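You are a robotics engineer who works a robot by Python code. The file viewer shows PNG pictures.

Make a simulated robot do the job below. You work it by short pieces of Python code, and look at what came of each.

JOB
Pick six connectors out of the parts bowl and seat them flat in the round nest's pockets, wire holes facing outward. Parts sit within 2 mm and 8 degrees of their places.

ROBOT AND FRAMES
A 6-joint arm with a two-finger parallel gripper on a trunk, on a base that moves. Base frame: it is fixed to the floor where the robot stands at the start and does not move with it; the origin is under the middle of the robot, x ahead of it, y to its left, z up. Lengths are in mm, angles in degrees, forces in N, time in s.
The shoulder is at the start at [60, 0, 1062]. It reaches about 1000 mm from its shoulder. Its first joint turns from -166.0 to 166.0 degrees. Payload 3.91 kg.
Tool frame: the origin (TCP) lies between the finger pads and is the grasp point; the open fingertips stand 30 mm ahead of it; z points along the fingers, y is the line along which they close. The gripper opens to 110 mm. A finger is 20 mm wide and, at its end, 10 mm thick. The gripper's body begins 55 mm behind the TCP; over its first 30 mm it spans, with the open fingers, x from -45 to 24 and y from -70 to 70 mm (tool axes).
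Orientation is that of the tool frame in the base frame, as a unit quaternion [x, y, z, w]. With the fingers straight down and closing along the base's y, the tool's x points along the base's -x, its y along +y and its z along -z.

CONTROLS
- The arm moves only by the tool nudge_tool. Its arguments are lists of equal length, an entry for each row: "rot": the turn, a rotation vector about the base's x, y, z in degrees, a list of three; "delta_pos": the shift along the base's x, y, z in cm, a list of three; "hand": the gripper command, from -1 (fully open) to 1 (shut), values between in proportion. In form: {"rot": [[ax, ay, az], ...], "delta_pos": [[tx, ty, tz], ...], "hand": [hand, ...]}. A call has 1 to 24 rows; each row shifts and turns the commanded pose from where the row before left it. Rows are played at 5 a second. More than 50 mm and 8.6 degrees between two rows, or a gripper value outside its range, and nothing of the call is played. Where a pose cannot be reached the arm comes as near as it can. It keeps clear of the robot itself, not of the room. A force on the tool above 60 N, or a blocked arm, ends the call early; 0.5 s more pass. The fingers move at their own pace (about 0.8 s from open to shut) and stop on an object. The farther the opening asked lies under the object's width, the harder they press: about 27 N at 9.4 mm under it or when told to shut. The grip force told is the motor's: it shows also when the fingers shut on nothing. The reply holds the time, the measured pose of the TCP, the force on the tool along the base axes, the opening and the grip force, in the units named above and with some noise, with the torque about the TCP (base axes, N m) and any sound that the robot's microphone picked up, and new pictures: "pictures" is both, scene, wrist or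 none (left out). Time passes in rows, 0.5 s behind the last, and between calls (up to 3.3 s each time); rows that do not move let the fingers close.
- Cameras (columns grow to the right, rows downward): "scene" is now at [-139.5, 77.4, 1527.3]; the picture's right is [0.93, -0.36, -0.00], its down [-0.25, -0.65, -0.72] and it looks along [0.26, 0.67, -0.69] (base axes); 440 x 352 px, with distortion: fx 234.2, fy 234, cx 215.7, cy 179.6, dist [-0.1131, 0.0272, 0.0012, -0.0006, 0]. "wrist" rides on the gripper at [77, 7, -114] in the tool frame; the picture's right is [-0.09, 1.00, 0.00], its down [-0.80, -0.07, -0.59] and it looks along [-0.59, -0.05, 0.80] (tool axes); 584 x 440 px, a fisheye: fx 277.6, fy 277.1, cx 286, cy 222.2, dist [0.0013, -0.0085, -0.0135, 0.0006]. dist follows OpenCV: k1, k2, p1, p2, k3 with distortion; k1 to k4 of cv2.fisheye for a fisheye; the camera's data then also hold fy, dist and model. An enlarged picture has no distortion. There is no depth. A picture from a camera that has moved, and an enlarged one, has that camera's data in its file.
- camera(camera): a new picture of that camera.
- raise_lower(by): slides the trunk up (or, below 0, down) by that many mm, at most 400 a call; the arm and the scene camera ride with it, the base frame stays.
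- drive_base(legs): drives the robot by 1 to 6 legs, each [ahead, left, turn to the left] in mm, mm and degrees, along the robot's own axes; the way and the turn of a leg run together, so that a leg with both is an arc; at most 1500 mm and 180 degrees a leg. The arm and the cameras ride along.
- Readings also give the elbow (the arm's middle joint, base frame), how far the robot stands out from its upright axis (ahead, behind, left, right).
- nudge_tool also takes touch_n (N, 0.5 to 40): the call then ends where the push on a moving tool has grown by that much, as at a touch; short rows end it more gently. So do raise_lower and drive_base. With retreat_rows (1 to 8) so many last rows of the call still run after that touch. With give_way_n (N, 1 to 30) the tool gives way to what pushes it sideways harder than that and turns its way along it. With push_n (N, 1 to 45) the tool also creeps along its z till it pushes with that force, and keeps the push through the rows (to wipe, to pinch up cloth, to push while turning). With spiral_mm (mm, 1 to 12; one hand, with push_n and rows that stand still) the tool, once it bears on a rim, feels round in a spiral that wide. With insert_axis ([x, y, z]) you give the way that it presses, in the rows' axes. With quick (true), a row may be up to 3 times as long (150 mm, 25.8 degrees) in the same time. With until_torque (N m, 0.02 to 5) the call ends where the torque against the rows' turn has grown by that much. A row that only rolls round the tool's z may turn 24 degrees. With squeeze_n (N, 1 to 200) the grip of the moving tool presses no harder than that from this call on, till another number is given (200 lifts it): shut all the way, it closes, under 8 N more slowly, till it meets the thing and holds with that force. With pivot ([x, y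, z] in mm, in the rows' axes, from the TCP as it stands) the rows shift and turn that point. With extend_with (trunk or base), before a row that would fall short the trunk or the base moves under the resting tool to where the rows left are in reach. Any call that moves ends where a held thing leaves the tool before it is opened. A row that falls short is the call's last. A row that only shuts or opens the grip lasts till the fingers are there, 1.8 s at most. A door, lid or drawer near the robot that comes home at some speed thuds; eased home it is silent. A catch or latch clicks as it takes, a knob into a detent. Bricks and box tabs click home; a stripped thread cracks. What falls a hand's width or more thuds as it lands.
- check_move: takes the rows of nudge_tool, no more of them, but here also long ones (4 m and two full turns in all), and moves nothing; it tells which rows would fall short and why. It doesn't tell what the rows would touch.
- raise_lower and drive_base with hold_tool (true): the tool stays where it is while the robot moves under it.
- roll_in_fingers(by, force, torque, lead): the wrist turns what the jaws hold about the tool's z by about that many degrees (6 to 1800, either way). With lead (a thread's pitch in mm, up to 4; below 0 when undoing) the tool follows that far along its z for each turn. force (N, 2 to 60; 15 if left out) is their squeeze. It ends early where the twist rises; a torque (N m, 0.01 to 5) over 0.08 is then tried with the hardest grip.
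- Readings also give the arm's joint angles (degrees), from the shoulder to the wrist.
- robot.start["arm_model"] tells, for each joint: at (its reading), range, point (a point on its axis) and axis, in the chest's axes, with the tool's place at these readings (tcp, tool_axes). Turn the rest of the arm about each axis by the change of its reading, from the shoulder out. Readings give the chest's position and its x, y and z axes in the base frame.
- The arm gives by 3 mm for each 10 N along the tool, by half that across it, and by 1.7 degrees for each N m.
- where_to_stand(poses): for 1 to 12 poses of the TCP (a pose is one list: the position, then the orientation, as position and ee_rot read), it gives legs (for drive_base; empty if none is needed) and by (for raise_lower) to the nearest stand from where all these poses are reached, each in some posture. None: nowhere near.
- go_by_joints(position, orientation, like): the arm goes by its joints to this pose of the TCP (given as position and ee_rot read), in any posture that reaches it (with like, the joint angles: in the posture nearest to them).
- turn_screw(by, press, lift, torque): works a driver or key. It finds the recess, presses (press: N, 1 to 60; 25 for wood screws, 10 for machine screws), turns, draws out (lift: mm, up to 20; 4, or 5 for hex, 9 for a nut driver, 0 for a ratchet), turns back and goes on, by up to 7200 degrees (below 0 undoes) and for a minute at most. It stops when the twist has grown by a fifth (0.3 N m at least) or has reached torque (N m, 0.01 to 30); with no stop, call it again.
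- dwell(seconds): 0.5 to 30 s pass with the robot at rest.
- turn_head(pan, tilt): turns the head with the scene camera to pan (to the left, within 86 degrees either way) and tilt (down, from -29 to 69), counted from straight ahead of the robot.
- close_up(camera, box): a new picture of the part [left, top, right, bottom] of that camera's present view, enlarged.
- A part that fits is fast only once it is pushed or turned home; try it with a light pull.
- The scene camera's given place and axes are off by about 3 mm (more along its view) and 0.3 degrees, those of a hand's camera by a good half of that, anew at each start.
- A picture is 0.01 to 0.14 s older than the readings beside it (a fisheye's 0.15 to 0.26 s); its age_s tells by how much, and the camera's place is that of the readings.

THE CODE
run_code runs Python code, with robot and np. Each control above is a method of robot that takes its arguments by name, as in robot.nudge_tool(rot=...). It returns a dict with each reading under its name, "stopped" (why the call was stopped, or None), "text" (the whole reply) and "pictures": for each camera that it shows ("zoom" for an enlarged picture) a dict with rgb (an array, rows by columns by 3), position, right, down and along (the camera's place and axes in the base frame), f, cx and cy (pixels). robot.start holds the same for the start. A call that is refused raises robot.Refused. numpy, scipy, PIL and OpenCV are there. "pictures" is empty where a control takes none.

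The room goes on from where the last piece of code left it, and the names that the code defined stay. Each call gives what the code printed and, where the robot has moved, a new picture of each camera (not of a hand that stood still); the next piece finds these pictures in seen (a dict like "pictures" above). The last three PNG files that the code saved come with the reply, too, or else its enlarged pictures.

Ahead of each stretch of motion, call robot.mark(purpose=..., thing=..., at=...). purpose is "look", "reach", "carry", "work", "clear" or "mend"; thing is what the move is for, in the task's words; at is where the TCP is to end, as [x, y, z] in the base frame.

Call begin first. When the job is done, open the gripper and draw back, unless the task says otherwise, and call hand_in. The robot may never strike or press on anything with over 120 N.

Request:
begin()

```text
The code runs in /workdir/runs/start0.
t: 0.0
position: [460.9, 123.8, 1100.2]
ee_rot: [0.0, 1.0, 0.0, 0.0]
wrist_force: [-0.5, 0.4, -0.1]
moment: [-0.01, 0.01, -0.02]
finger_gap: 109.9
grasp_force: 0.0
joint angles: [-26.0, 19.6, 0.0, 92.1, 0.0, 68.4, 26.0]
elbow: [145.5, 42.6, 1483.6]
trunk travel left (down, up): [-477.0, 63.0]
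robot x, y, heading: [-0.1, -2.8, 0.1]
stands out: [508.0, 280.0, 280.0, 280.0]
chest position: [1.0, 0.3, 1061.4]
chest axes: [[1.0, 0.0, -0.0006], [0.0, 1.0, -0.0005], [0.0006, 0.0005, 1.0]]
head pan, tilt: [68.9, 44.0]
at 0 s; pictures: scene, wrist
```

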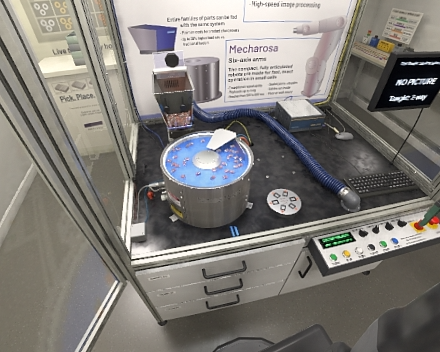

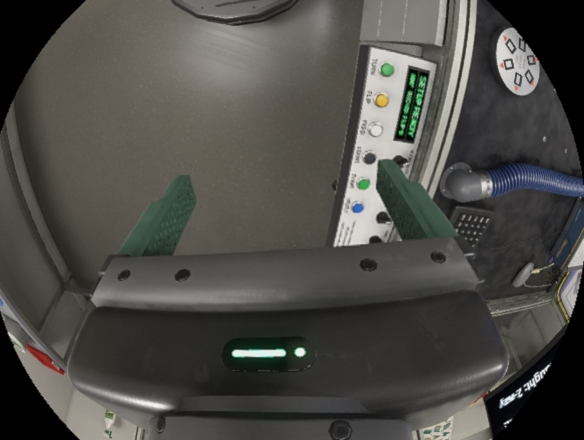

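```python
print(robot.start.keys())
for k,v in robot.start.items():
    if k!='pictures': print(k, v)
for k,v in robot.start['pictures'].items():
    print(k,{a:b for a,b in v.items() if a!='rgb'})
z1=robot.close_up(camera='scene',box=[150,110,270,230])
z2=robot.close_up(camera='scene',box=[255,175,315,225])
z3=robot.close_up(camera='scene',box=[300,200,440,290])
print(z1['text'])
print({a:b for a,b in z1['pictures']['zoom'].items() if a!='rgb'})
```

```text
dict_keys(['stopped', 'text', 't', 'position', 'ee_rot', 'wrist_force', 'moment', 'finger_gap', 'grasp_force', 'joint angles', 'elbow', 'trunk travel left (down, up)', 'robot x, y, heading', 'stands out', 'chest position', 'chest axes', 'head pan, tilt', 'pictures', 'arm_model'])
stopped None
text t: 0.0
position: [460.9, 123.8, 1100.2]
ee_rot: [0.0, 1.0, 0.0, 0.0]
wrist_force: [-0.5, 0.4, -0.1]
moment: [-0.01, 0.01, -0.02]
finger_gap: 109.9
grasp_force: 0.0
joint angles: [-26.0, 19.6, 0.0, 92.1, 0.0, 68.4, 26.0]
elbow: [145.5, 42.6, 1483.6]
trunk travel left (down, up): [-477.0, 63.0]
robot x, y, heading: [-0.1, -2.8, 0.1]
stands out: [508.0, 280.0, 280.0, 280.0]
chest position: [1.0, 0.3, 1061.4]
chest axes: [[1.0, 0.0, -0.0006], [0.0, 1.0, -0.0005], [0.0006, 0.0005, 1.0]]
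head pan, tilt: [68.9, 44.0]
t 0.0
position [460.9, 123.8, 1100.2]
ee_rot [0.0, 1.0, 0.0, 0.0]
wrist_force [-0.5, 0.4, -0.1]
moment [-0.01, 0.01, -0.02]
finger_gap 109.9
grasp_force 0.0
joint angles [-26.0, 19.6, 0.0, 92.1, 0.0, 68.4, 26.0]
elbow [145.5, 42.6, 1483.6]
trunk travel left (down, up) [-477.0, 63.0]
robot x, y, heading [-0.1, -2.8, 0.1]
stands out [508.0, 280.0, 280.0, 280.0]
chest position [1.0, 0.3, 1061.4]
chest axes [[1.0, 0.0, -0.0006], [0.0, 1.0, -0.0005], [0.0006, 0.0005, 1.0]]
head pan, tilt [68.9, 44.0]
arm_model {'at': [-25.97, 19.56, 0.0, 92.07, 0.0, 68.37, 25.97], 'range': [[-164.0, 164.0], [-84.0, 118.0], [0.0, 0.0], [2.0, 152.0], [-164.0, 164.0], [-115.0, 115.0], [-172.0, 172.0]], 'point': [[59.5, -0.4, -179.8], [59.4, -0.5, 0.2], [98.1, 18.3, 121.7], [146.2, 41.7, 422.2], [225.9, 80.5, 333.3], [459.1, 121.7, 243.2], [459.1, 121.7, 173.2]], 'axis': [[0.0006, 0.0005, -1.0], [-0.4379, 0.899, 0.0002], [0.0, 0.0, 0.0], [-0.4379, 0.899, 0.0002], [0.836, 0.4072, -0.3679], [-0.4379, 0.899, 0.0001], [0.0007, 0.0004, -1.0]], 'slides': [False, False, False, False, False, False, False], 'tcp': [459.2, 121.8, 38.2], 'tool_axes': [[-1.0, -0.0001, -0.0007], [-0.0001, 1.0, 0.0004], [0.0007, 0.0004, -1.0]]}
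scene {'position': array([-139.5,   77.4, 1527.3]), 'right': array([ 9.327e-01, -3.607e-01, -4.000e-04]), 'down': array([-0.2509, -0.6481, -0.719 ]), 'along': array([ 0.2591,  0.6707, -0.695 ]), 'f': 234.2, 'cx': 215.7, 'cy': 179.6, 'fy': 234.0, 'dist': array([-0.1131,  0.0272,  0.0012, -0.0006,  0.    ]), 'model': 'radial', 'age_s': 0.016}
wrist {'position': array([ 384.3,  130.3, 1214.6]), 'right': array([ 0.0879,  0.9961, -0.0022]), 'down': array([ 0.801 , -0.0694,  0.5946]), 'along': array([ 0.5922, -0.054 , -0.804 ]), 'f': 277.6, 'cx': 286.0, 'cy': 222.2, 'fy': 277.1, 'dist': array([ 0.0013, -0.0085, -0.0135,  0.0006]), 'model': 'fisheye', 'age_s': 0.216}
2.87 times; it has an f, cx and cy of its own
{'position': array([-139.5,   77.4, 1527.3]), 'right': array([ 9.327e-01, -3.607e-01, -4.000e-04]), 'down': array([-0.2509, -0.6481, -0.719 ]), 'along': array([ 0.2591,  0.6707, -0.695 ]), 'f': 672.4, 'cx': 236.7, 'cy': 203.9, 'age_s': 0.016}
at 0 s; pictures: 002_zoom.png, 003_zoom.png, 004_zoom.png
```

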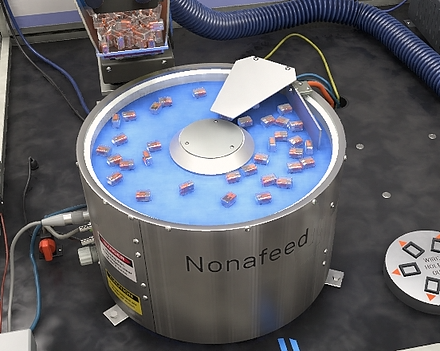

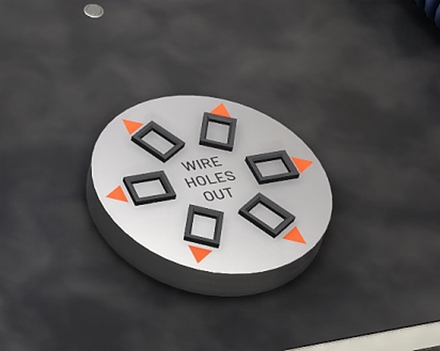

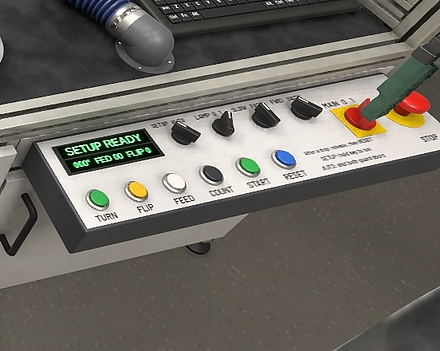

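```python
from PIL import Image
import cv2
def save(img,name,scale=1):
    im=Image.fromarray(np.asarray(img).astype(np.uint8))
    if scale!=1: im=im.resize((int(im.width*scale),int(im.height*scale)),Image.LANCZOS)
    im.save(name)
zs=[]
for i,b in enumerate([[162,135,207,171],[200,140,250,180],[165,158,215,198]]):
    z=robot.close_up(camera='scene',box=b); print(z['text'])
    save(z['pictures']['zoom']['rgb'],f'a{i}.png',2)
    zs.append(z['pictures']['zoom'])
```

```text
9.61 times; it has an f, cx and cy of its own
8.71 times; it has an f, cx and cy of its own
8.69 times; it has an f, cx and cy of its own
at 0 s; pictures: a0.png, a1.png, a2.png
```

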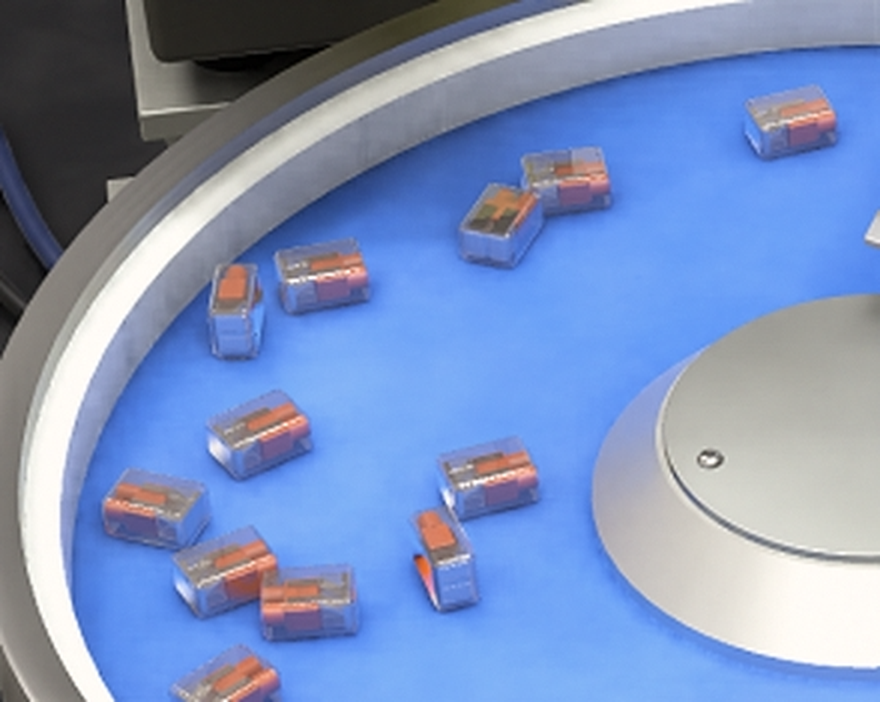

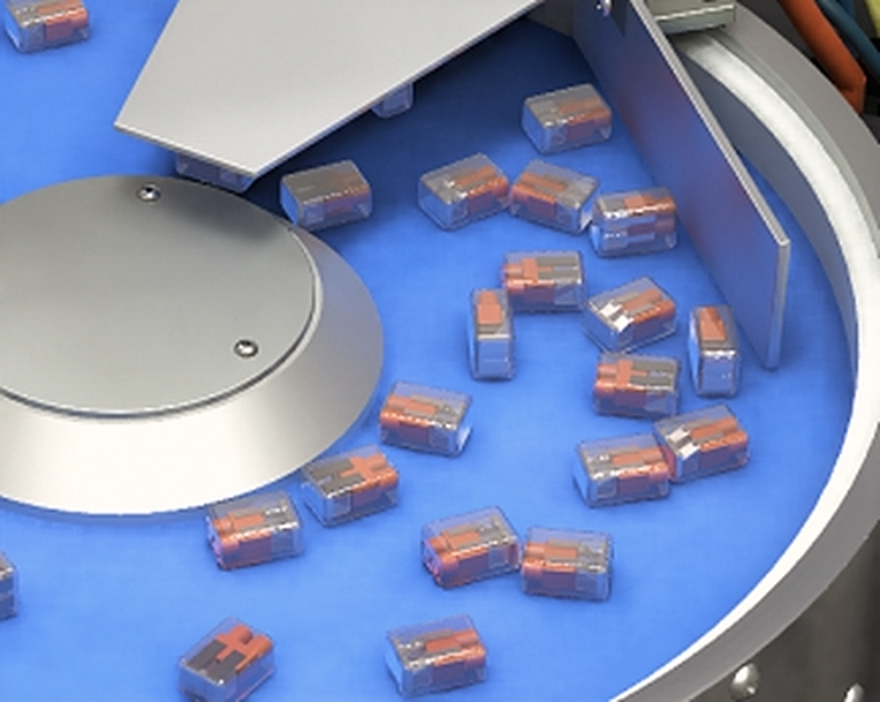

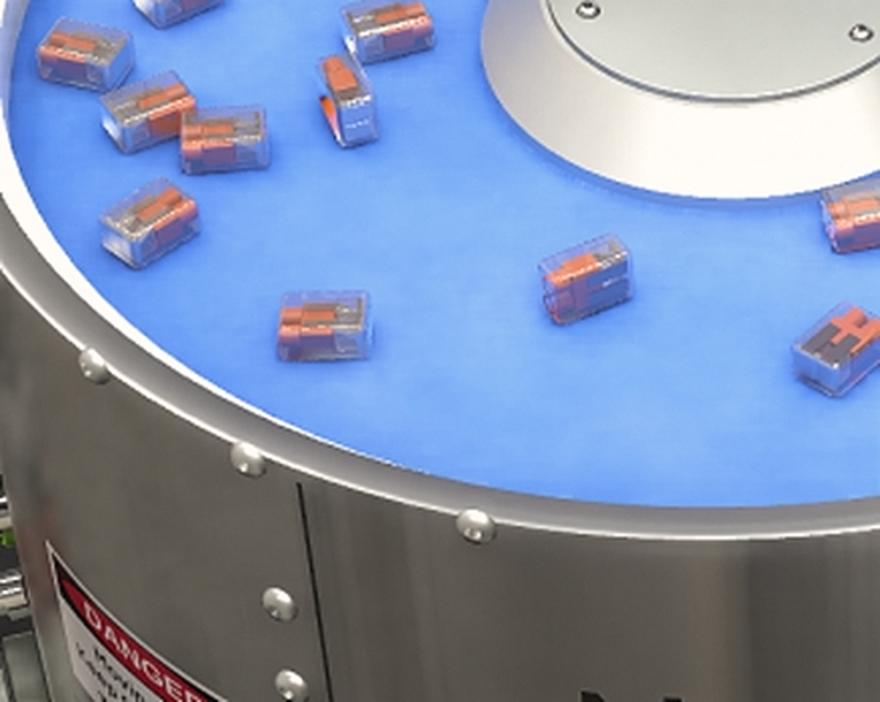

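```python
def ray(p,u,v):
    if p.get('model')=='fisheye':
        K=np.array([[p['f'],0,p['cx']],[0,p['fy'],p['cy']],[0,0,1]])
        x,y=cv2.fisheye.undistortPoints(np.array([[[u,v]]],float),K,np.array(p['dist']))[0,0]
    elif p.get('model')=='radial':
        K=np.array([[p['f'],0,p['cx']],[0,p['fy'],p['cy']],[0,0,1]])
        x,y=cv2.undistortPoints(np.array([[[u,v]]],float),K,np.array(p['dist']))[0,0]
    else:
        x=(u-p['cx'])/p['f']; y=(v-p['cy'])/p.get('fy',p['f'])
    d=np.array(p['right'])*x+np.array(p['down'])*y+np.array(p['along'])
    return np.array(p['position'],float), d/np.linalg.norm(d)
def onz(p,u,v,z):
    o,d=ray(p,u,v); return o+d*(z-o[2])/d[2]
def proj(p,P):
    P=np.atleast_2d(np.array(P,float))-np.array(p['position'])
    c=np.stack([P@np.array(p['right']),P@np.array(p['down']),P@np.array(p['along'])],1)
    K=np.array([[p['f'],0,p['cx']],[0,p.get('fy',p['f']),p['cy']],[0,0,1]])
    if p.get('model')=='fisheye':
        return cv2.fisheye.projectPoints(c[None],np.zeros(3),np.zeros(3),K,np.array(p['dist']))[0][0]
    if p.get('model')=='radial':
        return cv2.projectPoints(c,np.zeros(3),np.zeros(3),K,np.array(p['dist']))[0][:,0]
    return np.stack([K[0,0]*c[:,0]/c[:,2]+K[0,2],K[1,1]*c[:,1]/c[:,2]+K[1,2]],1)
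def tri(rays):
    A=np.zeros((3,3));b=np.zeros(3)
    for o,d in rays:
        M=np.eye(3)-np.outer(d,d);A+=M;b+=M@o
    P=np.linalg.solve(A,b)
    return P,[float(np.linalg.norm(np.cross(P-o,d))) for o,d in rays]
def zoom(cam,box,name=None,s=2):
    z=robot.close_up(camera=cam,box=[float(x) for x in box]); p=z['pictures']['zoom']
    if name: save(p['rgb'],name,s)
    return p
n_s=zoom('scene',[260,182,308,220],'a0.png')
n_w=zoom('wrist',[470,20,570,100],'a1.png')
print(n_s['rgb'].shape,n_w['rgb'].shape)
print({a:b for a,b in n_w.items() if a!='rgb'})
pn=zoom('scene',[370,205,440,261],'a2.png')
```

```text
(351, 440, 3) (584, 584, 3)
{'position': array([ 384.3,  130.3, 1214.6]), 'right': array([ 0.0879,  0.9961, -0.0022]), 'down': array([ 0.801 , -0.0694,  0.5946]), 'along': array([ 0.5922, -0.054 , -0.804 ]), 'f': 371.2, 'cx': -212.3, 'cy': 795.9, 'age_s': 0.216}
at 0 s; pictures: a0.png, a1.png, a2.png
```

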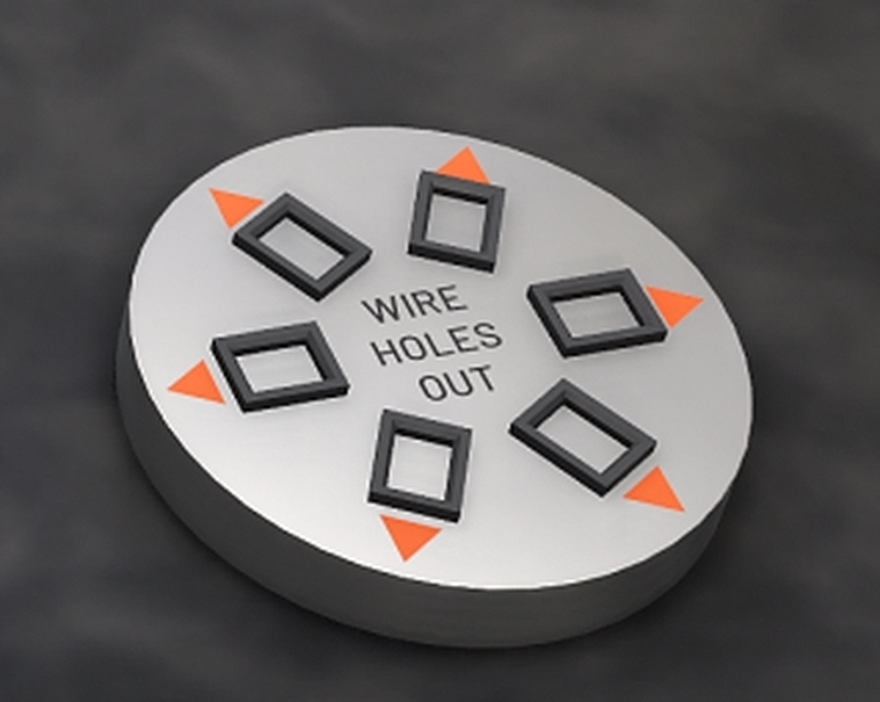

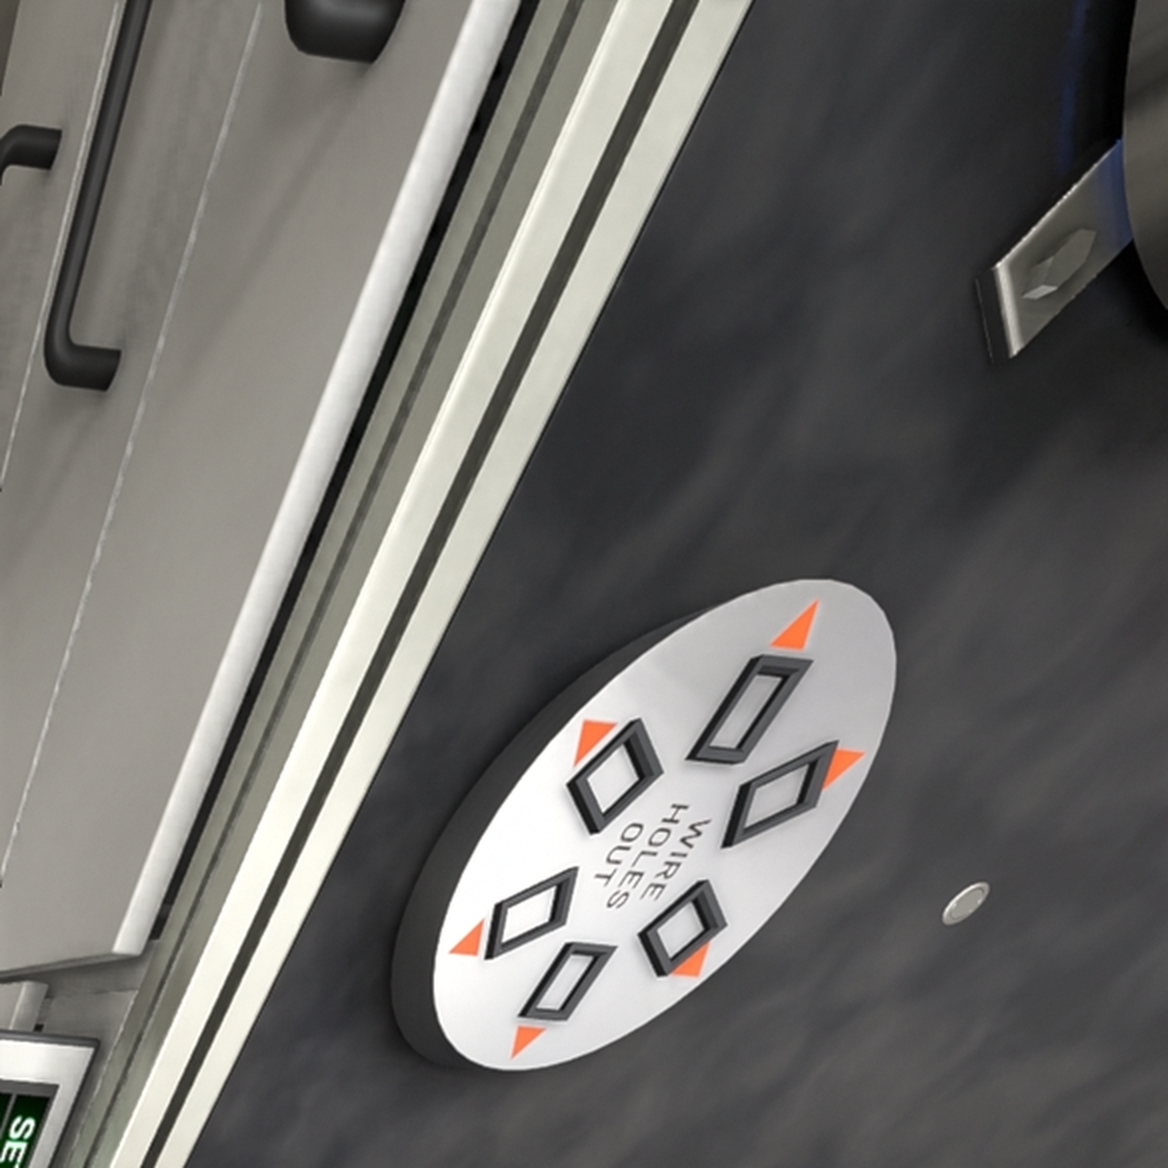

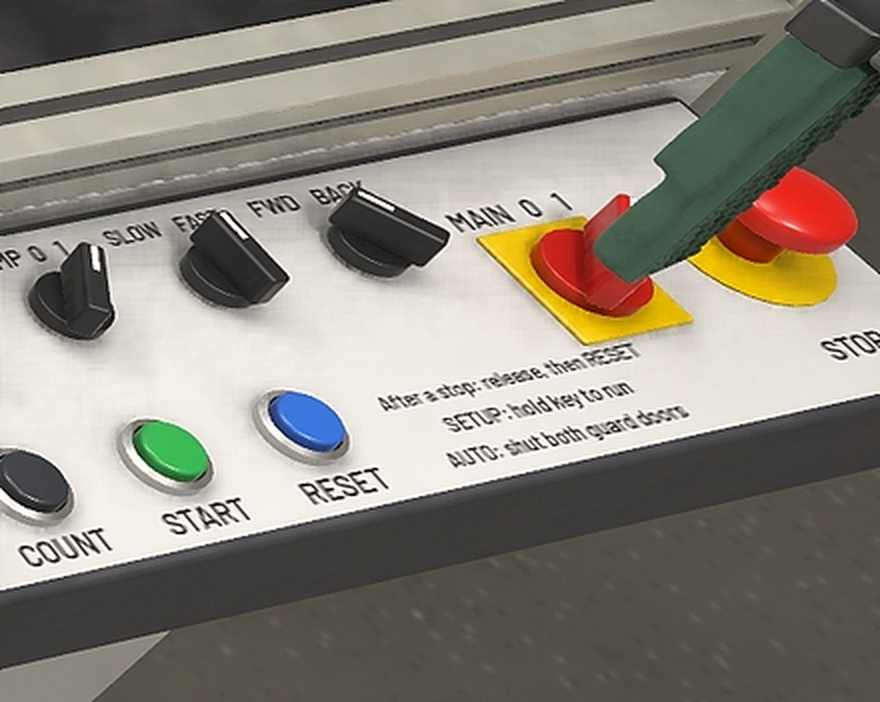

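```python
S=[(167,390),(209,188),(468,146),(704,299),(685,512),(406,562)]
W=[(818,599),(864,753),(700,976),(513,1058),(449,953),(584,720)]
def h(u,s=2): return ((u[0]+.5)/s-.5,(u[1]+.5)/s-.5)
T=[]
for a,b in zip(S,W):
    P,e=tri([ray(n_s,*h(a)),ray(n_w,*h(b))]);T.append(P);print(P.round(1),np.round(e,1))
T=np.array(T);c=T.mean(0);print(c,np.linalg.norm(T-c,axis=1),np.degrees(np.arctan2(*(T-c)[:,1::-1].T)))
p=zoom('scene',[110,0,440,264],'a0.png',2.5)
p2=zoom('scene',[150,110,270,230],'a1.png',2.5)
p3=zoom('scene',[0,0,440,352],'a2.png',2.5)
```

```text
[294.7 583.3 785.2] [2.7 2.7]
[337.  634.9 785.7] [2.3 2.3]
[403.1 623.1 787.4] [2.6 2.6]
[427.  560.  787.7] [2.7 2.7]
[385.3 508.9 786.4] [2.9 2.9]
[318.4 519.6 786. ] [2.8 2.8]
[360.89788412 571.62801793 786.4103899 ] [67.19854451 67.65046184 66.52380921 67.08267675 67.32502306 67.19980205] [ 169.98819036  110.66963176   50.65468966   -9.98025415  -68.79356647
 -129.27126806]
at 0 s; pictures: a0.png, a1.png, a2.png
```

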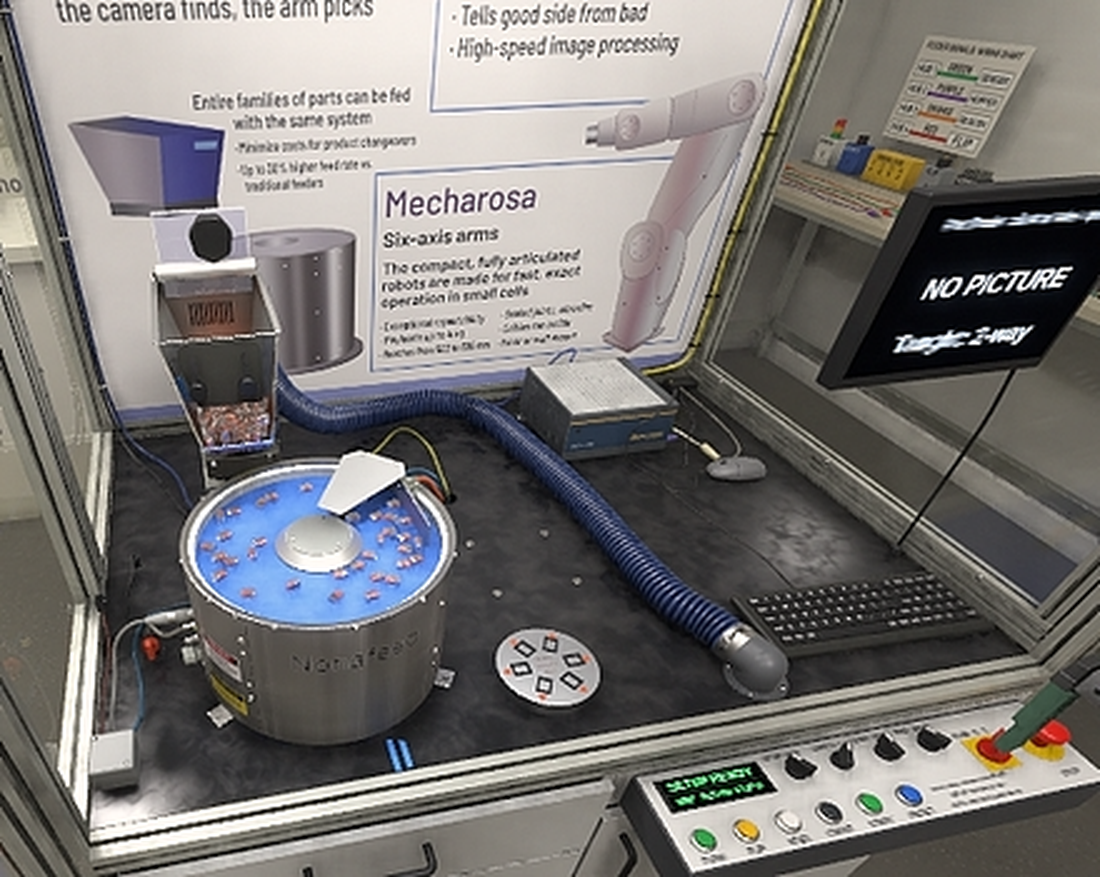

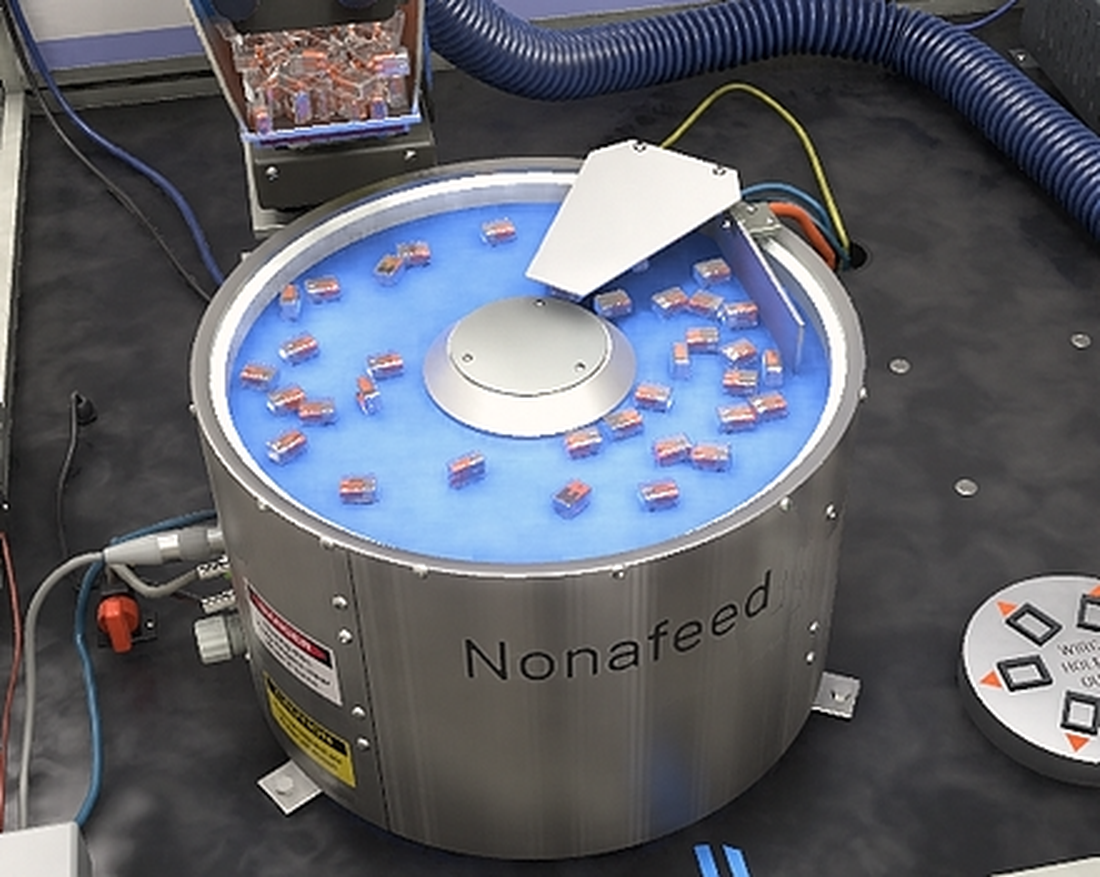

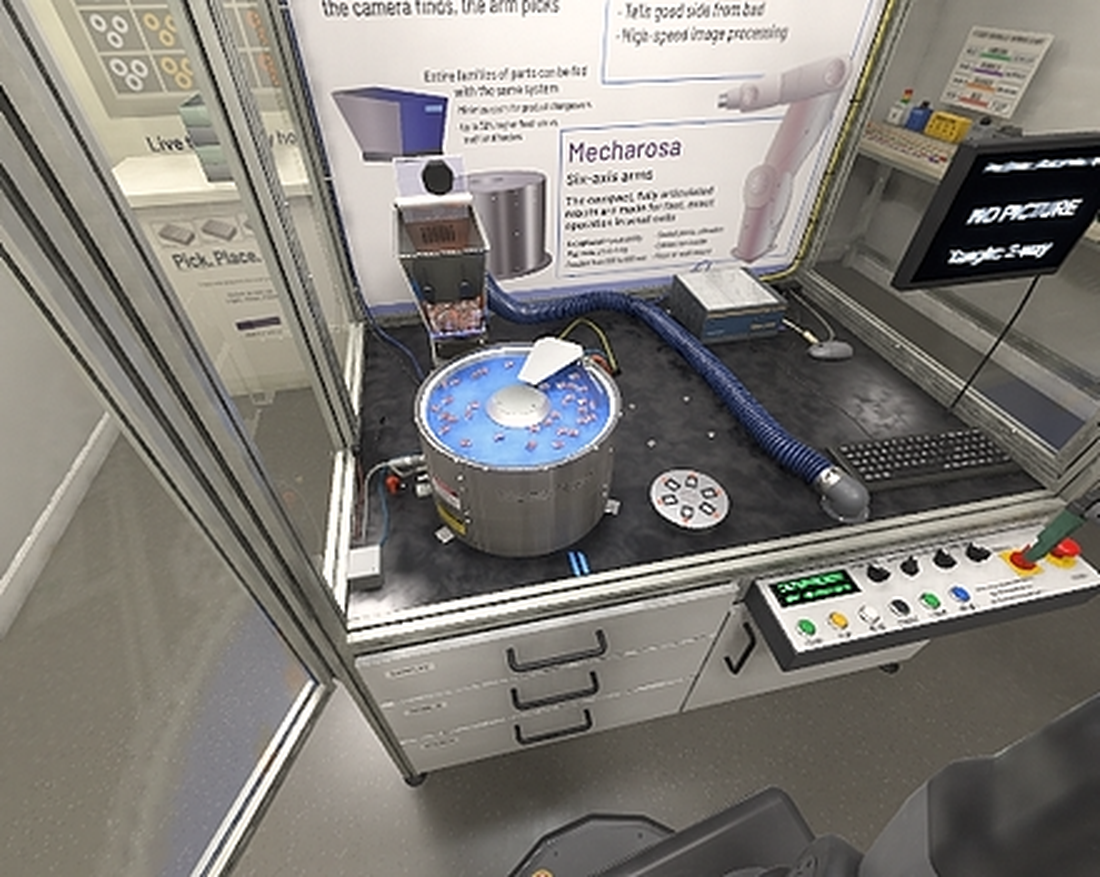

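```python
from scipy.optimize import least_squares
def fitc(P):
    P=np.array(P)[:,:2]
    r=least_squares(lambda x:np.linalg.norm(P-x[:2],axis=1)-x[2],[*P.mean(0),100]);return r.x.round(1),np.abs(r.fun).max().round(1)
rim=[(191,375),(530,577),(866,350),(500,158),(262,503),(420,566),(620,567),(784,499),(246,258)]
for z in [940,960,980,1000,1020]:
    print(z,fitc([onz(p2,*h(u,2.5),z) for u in rim]))
bot=[(560,858),(450,846),(380,822),(700,826),(780,765),(300,765)]
for z in [755,765]:
    print(z,fitc([onz(p2,*h(u,2.5),z) for u in bot]))
for u in [(348,625),(1040,490),(360,330),(790,285)]:
    print(onz(p3,*h(u,2.5),765).round(0))
print(onz(p3,*h((415,783),2.5),0).round(0))
robot.mark(purpose='look',thing='cabinet opening above the parts bowl',at=[461,124,1100])
r=robot.turn_head(pan=68.9,tilt=12)
print(r['text'])
up=r['pictures']['scene']
pu=zoom('scene',[0,0,440,352],'a2.png',2.5)
```

```text
940 (array([ 97.2, 788.2, 187.2]), np.float64(1.4))
960 (array([ 89.1, 763.9, 180.8]), np.float64(1.4))
980 (array([ 81.1, 739.7, 174.5]), np.float64(1.3))
1000 (array([ 73. , 715.5, 168.1]), np.float64(1.3))
1020 (array([ 65. , 691.3, 161.7]), np.float64(1.2))
755 (array([ 88.5, 747.8, 181. ]), np.float64(1.7))
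765 (array([ 85.6, 739.2, 178.7]), np.float64(1.6))
[-278.  552.  765.]
[1029.  350.  765.]
[-147. 1450.  765.]
[1171. 1232.  765.]
[-306.  522.    0.]
t: 1.4
position: [460.7, 123.4, 1100.3]
ee_rot: [0.0, 1.0, -0.001, -0.001]
wrist_force: [0.8, -0.2, 0.0]
moment: [0.0, 0.01, -0.02]
finger_gap: 109.9
grasp_force: 0.0
joint angles: [-25.9, 19.5, 0.0, 92.1, 0.0, 68.4, 25.9]
elbow: [145.5, 42.6, 1483.6]
trunk travel left (down, up): [-477.0, 63.0]
robot x, y, heading: [-0.1, -2.8, 0.1]
stands out: [508.0, 280.0, 280.0, 280.0]
chest position: [1.0, 0.3, 1061.4]
chest axes: [[1.0, 0.0, -0.0006], [0.0, 1.0, -0.0005], [0.0006, 0.0005, 1.0]]
head pan, tilt: [68.9, 12.1]
at 1 s; pictures: scene, wrist, a2.png
```

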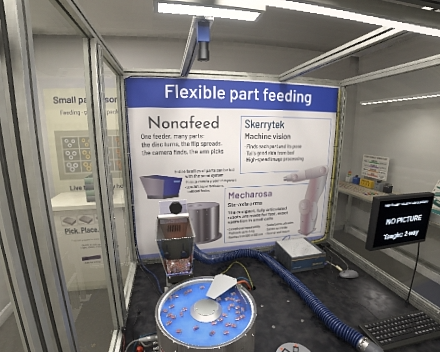

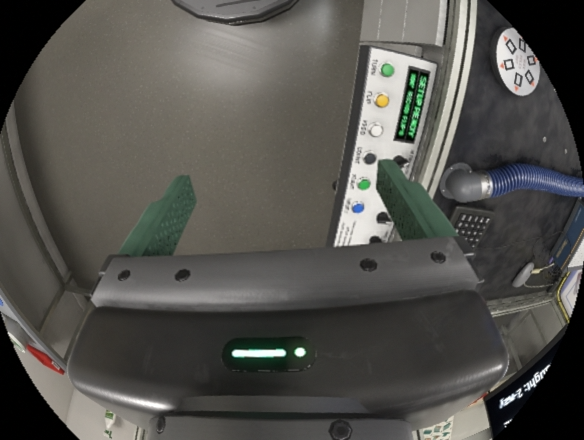

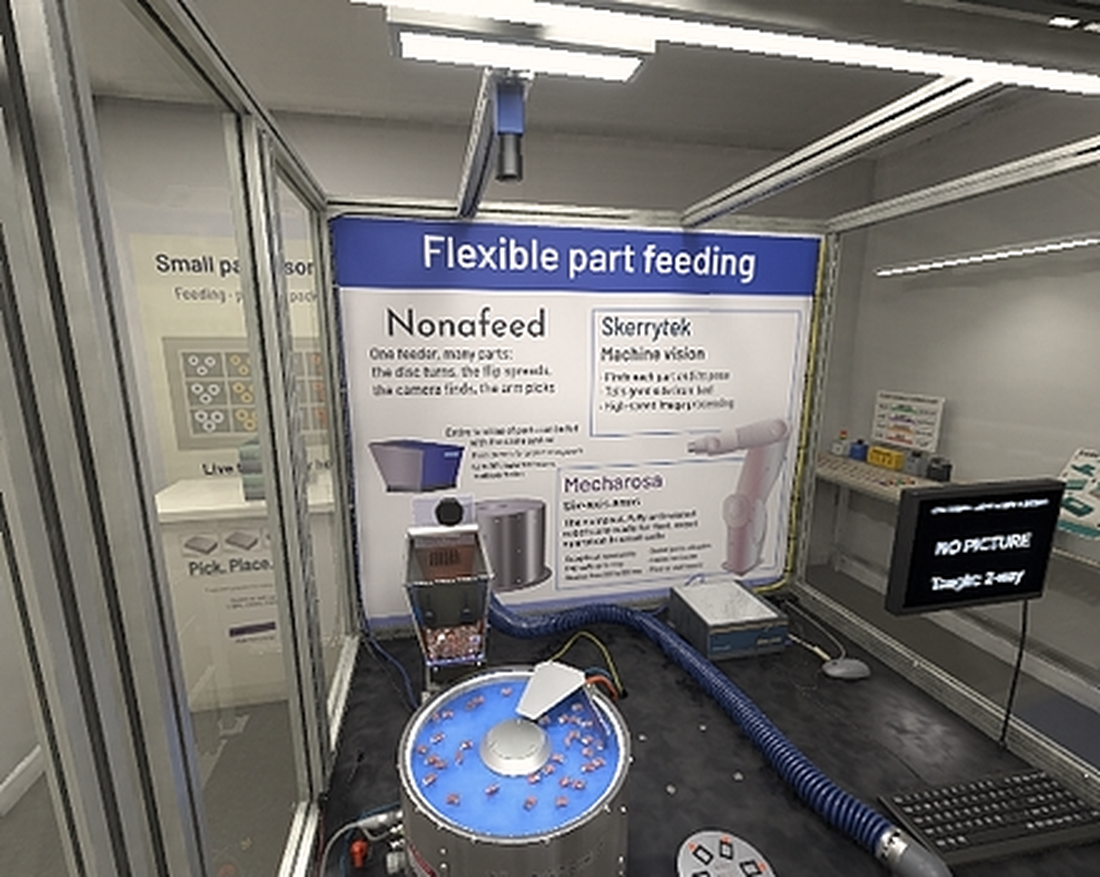

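```python
print({a:b for a,b in up.items() if a!='rgb'})
def zoom_at(cam,cur,P,w,name=None,s=2):
    u,v=proj(cur,P)[0]
    H,Wd=cur['rgb'].shape[:2]
    hh=w*0.8 if cam=='scene' else w
    b=[max(0,u-w/2),max(0,v-hh/2),min(Wd,u+w/2),min(H,v+hh/2)]
    return zoom(cam,b,name,s)
parts_px=[(358,490),(466,468),(572,498),(659,494),(287,445),(584,442),(623,423),(653,396),(672,450),(711,457),(737,416),(768,405),(741,380),(739,351),(771,364),(702,339),(681,358),(740,315),(706,303),(669,301),(613,303),(711,271),(498,231),(414,253),(390,267),(324,289),(290,301),(299,347),(258,376),(286,400),(317,411),(367,394),(385,364)]
parts=[onz(p2,*h(u,2.5),960) for u in parts_px]
for i,P in enumerate(parts): print(i,P.round(0))
cur=seen['scene']
tiles=[];Z_up=[]
for i,P in enumerate(parts):
    p=zoom_at('scene',cur,P,20); Z_up.append(p)
    u,v=proj(p,P)[0]
    k=p['f']/1405*40
    M=np.array([[k/100,0,u-k],[0,k/100,v-k]])
    t=cv2.warpAffine(p['rgb'],M,(200,200),flags=cv2.INTER_CUBIC|cv2.WARP_INVERSE_MAP)
    cv2.putText(t,str(i),(3,18),0,0.6,(255,255,0),2);tiles.append(t)
def grid(tiles,n):
    tiles=list(tiles)
    while len(tiles)%n: tiles.append(np.zeros_like(tiles[0]))
    return np.vstack([np.hstack(tiles[i:i+n]) for i in range(0,len(tiles),n)])
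save(grid(tiles,6),'a0.png')
```

```text
{'position': array([-135.4,   87.8, 1577.5]), 'right': array([ 9.327e-01, -3.607e-01, -4.000e-04]), 'down': array([-0.076 , -0.1954, -0.9778]), 'along': array([ 0.3526,  0.912 , -0.2097]), 'f': 234.2, 'cx': 215.7, 'cy': 179.6, 'fy': 234.0, 'dist': array([-0.1131,  0.0272,  0.0012, -0.0006,  0.    ]), 'model': 'radial', 'age_s': 0.014}
0 [-30. 680. 960.]
1 [ 24. 676. 960.]
2 [ 66. 637. 960.]
3 [107. 624. 960.]
4 [-55. 725. 960.]
5 [ 86. 673. 960.]
6 [110. 679. 960.]
7 [133. 694. 960.]
8 [125. 651. 960.]
9 [141. 639. 960.]
10 [167. 663. 960.]
11 [185. 665. 960.]
12 [181. 689. 960.]
13 [190. 712. 960.]
14 [201. 695. 960.]
15 [176. 728. 960.]
16 [159. 717. 960.]
17 [204. 740. 960.]
18 [191. 757. 960.]
19 [172. 766. 960.]
20 [143. 776. 960.]
21 [206. 784. 960.]
22 [105. 865. 960.]
23 [ 53. 861. 960.]
24 [ 36. 853. 960.]
25 [ -4. 847. 960.]
26 [-25. 843. 960.]
27 [-30. 801. 960.]
28 [-56. 784. 960.]
29 [-47. 760. 960.]
30 [-34. 745. 960.]
31 [ -6. 749. 960.]
32 [  9. 770. 960.]
at 1 s; pictures: a0.png
```

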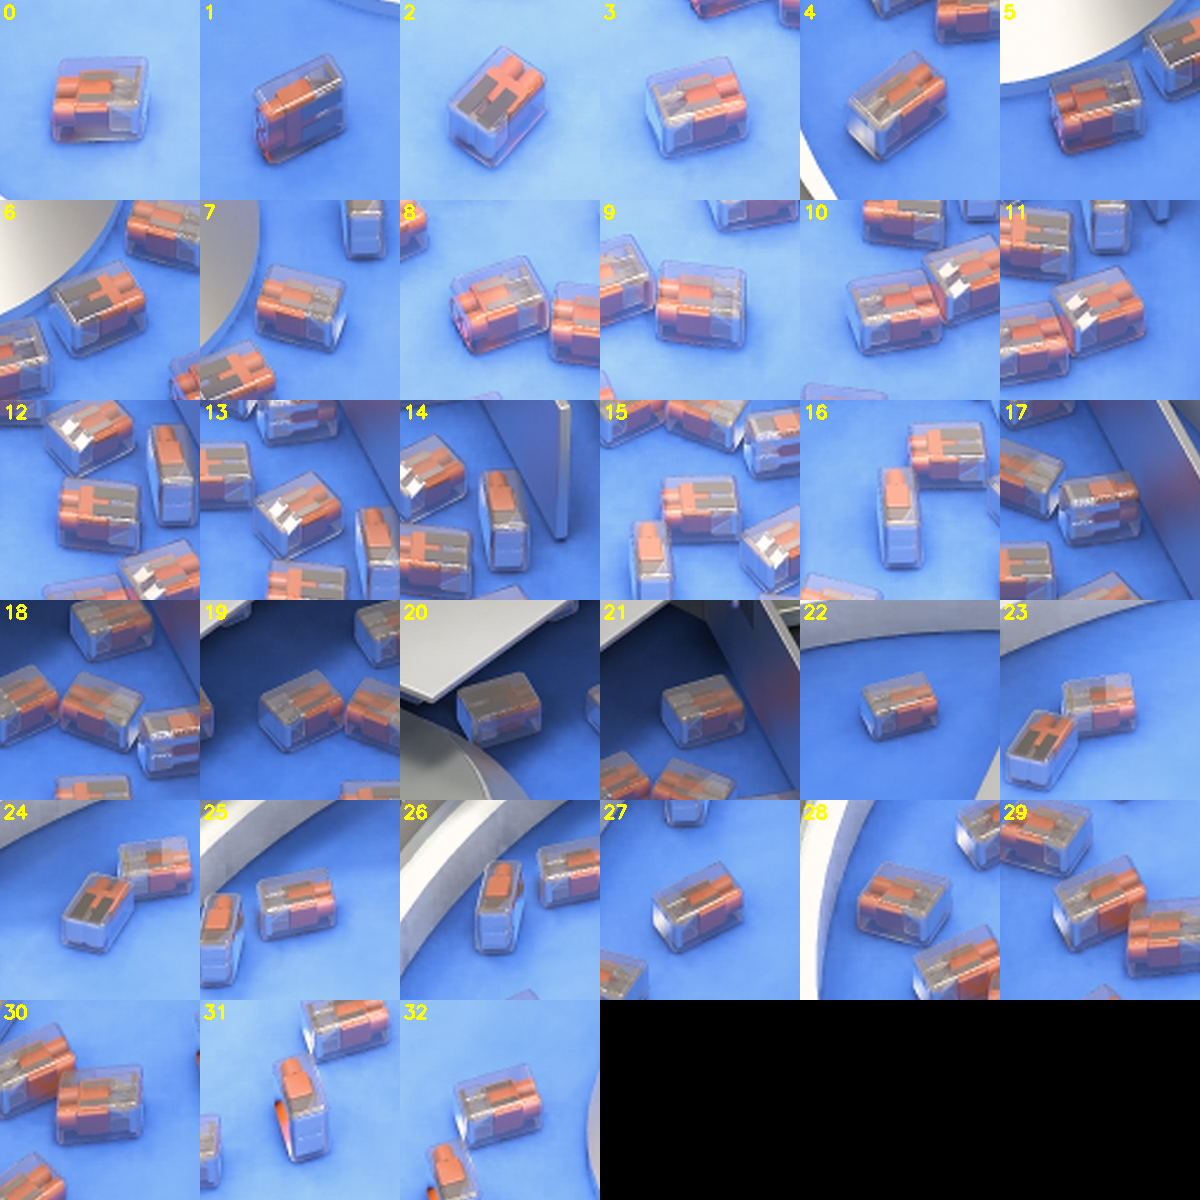

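```python
def rect(p,x0,x1,y0,y1,z,res):
    xs=np.arange(x0,x1,res);ys=np.arange(y1,y0,-res)
    X,Y=np.meshgrid(xs,ys)
    P=np.stack([X.ravel(),Y.ravel(),np.full(X.size,z)],1)
    uv=proj(p,P).astype(np.float32)
    mx=uv[:,0].reshape(X.shape);my=uv[:,1].reshape(X.shape)
    H,Wd=p['rgb'].shape[:2]
    ok=(mx>2)&(mx<Wd-3)&(my>2)&(my<H-3)
    return cv2.remap(p['rgb'],mx,my,cv2.INTER_CUBIC),ok
def mosaic(ps,x0,x1,y0,y1,z,res,gridstep=None):
    out=None
    for p in ps:
        im,ok=rect(p,x0,x1,y0,y1,z,res)
        if out is None: out=np.zeros_like(im)
        out[ok]=im[ok]
    if gridstep:
        for x in np.arange(np.ceil(x0/gridstep)*gridstep,x1,gridstep):
            u=int(round((x-x0)/res)); cv2.line(out,(u,0),(u,12),(255,255,0),1); cv2.putText(out,str(int(x)),(u+2,24),0,0.4,(255,255,0),1)
        for y in np.arange(np.ceil(y0/gridstep)*gridstep,y1,gridstep):
            v=int(round((y1-y)/res)); cv2.line(out,(0,v),(12,v),(255,255,0),1); cv2.putText(out,str(int(y)),(14,v+4),0,0.4,(255,255,0),1)
    return out
ps=[]
for x in [-30,80,190]:
    for y in [640,740,850]:
        ps.append(zoom_at('scene',cur,[x,y,960],56))
bowl_up=ps
m=mosaic(ps,-110,270,550,930,962,0.33,20)
for i,P in enumerate(parts):
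    cv2.putText(m,str(i),(int((P[0]+110)/.33)+25,int((930-P[1])/.33)-15),0,0.5,(255,255,0),1)
save(m,'a0.png')
```

```text
at 1 s; pictures: a0.png
```

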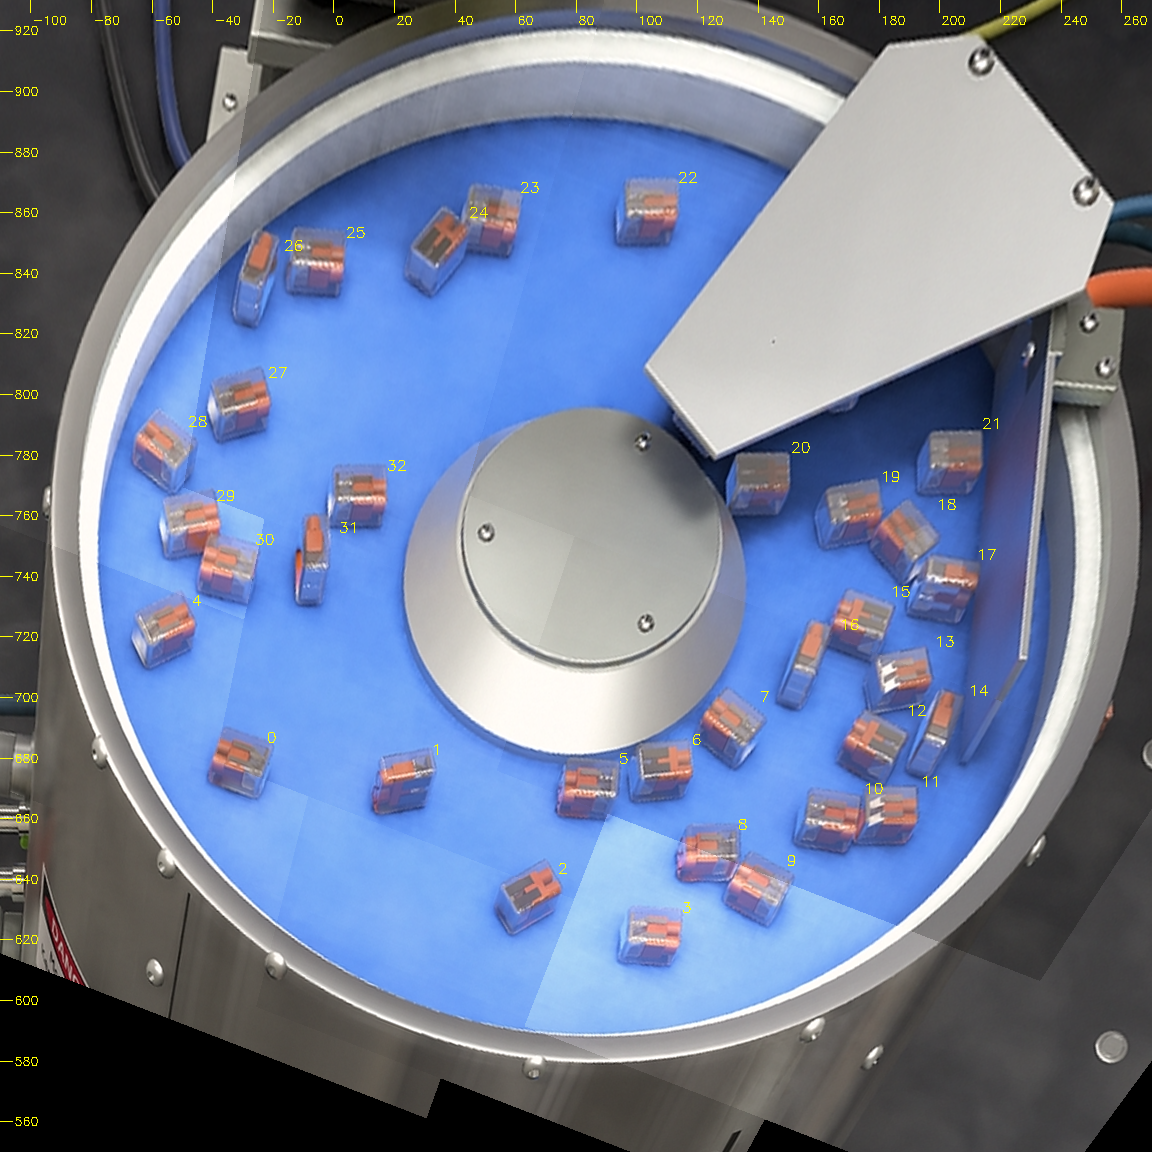

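```python
from scipy.spatial.transform import Rotation as R
def Rtool(yaw):  # yaw = direction of tool x in the base's xy plane, fingers straight down
    a=np.radians(yaw);x=np.array([np.cos(a),np.sin(a),0]);z=np.array([0,0,-1.]);return R.from_matrix(np.stack([x,np.cross(z,x),z],1))
def yaw_of(q):
    x=R.from_quat(q).as_matrix()[:,0];return np.degrees(np.arctan2(x[1],x[0]))
def hand(g): return float(np.clip(1-g/55,-1,1))
cmd={'p':np.array([460.8,123.6,1100.2]),'yaw':180.0,'gap':110.}
def plan(pts,yaw=None,gap=None,vmax=42,wmax=8.0,yaw_span=(0,1),gap_span=(0,1),nmin=2,smooth=2):
    P=np.array([cmd['p']]+[np.array(p,float) for p in pts])
    for _ in range(smooth if len(P)>2 else 0):   # corner cutting
        Q=[P[0]]
        for i in range(len(P)-1):
            if i>0: Q.append(.75*P[i]+.25*P[i+1])
            if i<len(P)-2: Q.append(.25*P[i]+.75*P[i+1])
        Q.append(P[-1]);P=np.array(Q)
    L=np.r_[0,np.cumsum(np.linalg.norm(np.diff(P,axis=0),axis=1))]
    yaw=cmd['yaw'] if yaw is None else yaw; gap=cmd['gap'] if gap is None else gap
    for n in range(nmin,25):
        t=np.linspace(0,1,n+1);tm=(t[1:]+t[:-1])/2
        v=np.minimum(1,np.minimum(tm,1-tm)/0.3);s=np.r_[0,np.cumsum(v)]/v.sum()
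        X=np.stack([np.interp(s*L[-1],L,P[:,k]) for k in range(3)],1)
        sy=np.clip((s-yaw_span[0])/(yaw_span[1]-yaw_span[0]),0,1)
        Y=cmd['yaw']+(yaw-cmd['yaw'])*sy
        G=cmd['gap']+(gap-cmd['gap'])*np.clip((s-gap_span[0])/(gap_span[1]-gap_span[0]),0,1)
        if np.linalg.norm(np.diff(X,axis=0),axis=1).max()<=vmax and np.abs(np.diff(Y)).max()<=wmax: break
    rows=dict(rot=[[0,0,float(a)] for a in np.diff(Y)],delta_pos=(np.diff(X,axis=0)/10).tolist(),hand=[hand(g) for g in G[1:]])
    return rows,X,Y,G
log=[]
def show(r):
    print('t',r['t'],'pos',r['position'],'yaw %.2f'%yaw_of(r['ee_rot']),'z',R.from_quat(r['ee_rot']).as_matrix()[:,2].round(4),'F',r['wrist_force'],'M',r['moment'],'gap',r['finger_gap'],'gf',r['grasp_force'],'stopped',r['stopped'],'j',r['joint angles'])
    if 'sound' in r['text'].lower() : print(r['text'])
def go(pts,yaw=None,gap=None,extra={},**kw):
    global last
    rows,X,Y,G=plan(pts,yaw,gap,**kw)
    r=robot.nudge_tool(**rows,**extra);last=r;log.append(r)
    cmd.update(p=X[-1].copy(),yaw=float(Y[-1]),gap=float(G[-1]))
    if r['stopped']: cmd['p']=np.array(r['position'],float); print(r['text'])
    show(r);return r
rows,X,Y,G=plan([[360,480,1100],[105,621,1050]],175,22)
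print(X.round(0));print(robot.check_move(**rows)['text'])
```

```text
[[ 461.  124. 1100.]
 [ 460.  126. 1100.]
 [ 458.  135. 1100.]
 [ 454.  149. 1100.]
 [ 448.  169. 1100.]
 [ 441.  194. 1100.]
 [ 432.  225. 1100.]
 [ 422.  261. 1100.]
 [ 411.  300. 1100.]
 [ 398.  338. 1100.]
 [ 383.  375. 1098.]
 [ 367.  413. 1097.]
 [ 346.  446. 1094.]
 [ 322.  479. 1091.]
 [ 292.  506. 1086.]
 [ 262.  531. 1080.]
 [ 228.  553. 1074.]
 [ 196.  571. 1068.]
 [ 168.  586. 1062.]
 [ 145.  599. 1058.]
 [ 128.  608. 1054.]
 [ 115.  615. 1052.]
 [ 108.  620. 1050.]
 [ 105.  621. 1050.]]
every row is in reach
at 1 s; pictures: scene, wrist
```

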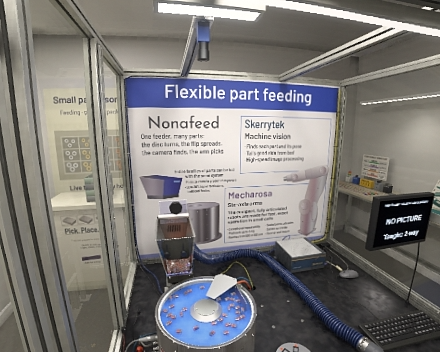

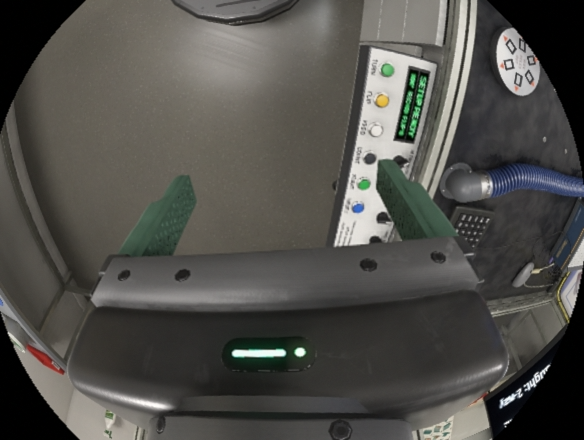

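```python
robot.mark(purpose='look',thing='round nest and parts bowl',at=[461,124,1100])
r=robot.turn_head(pan=68.9,tilt=24);r0=r
cur=r['pictures']['scene']
n2=zoom_at('scene',cur,[361,572,786],50)
m=mosaic([n2],281,441,492,652,786,0.15,10);save(m,'a0.png')
fL0=zoom('wrist',[110,160,220,270],'a1.png',1.5)
fR0=zoom('wrist',[360,140,470,250],'a2.png',1.5)
```

```text
at 3 s; pictures: scene, wrist, a0.png, a1.png, a2.png
```

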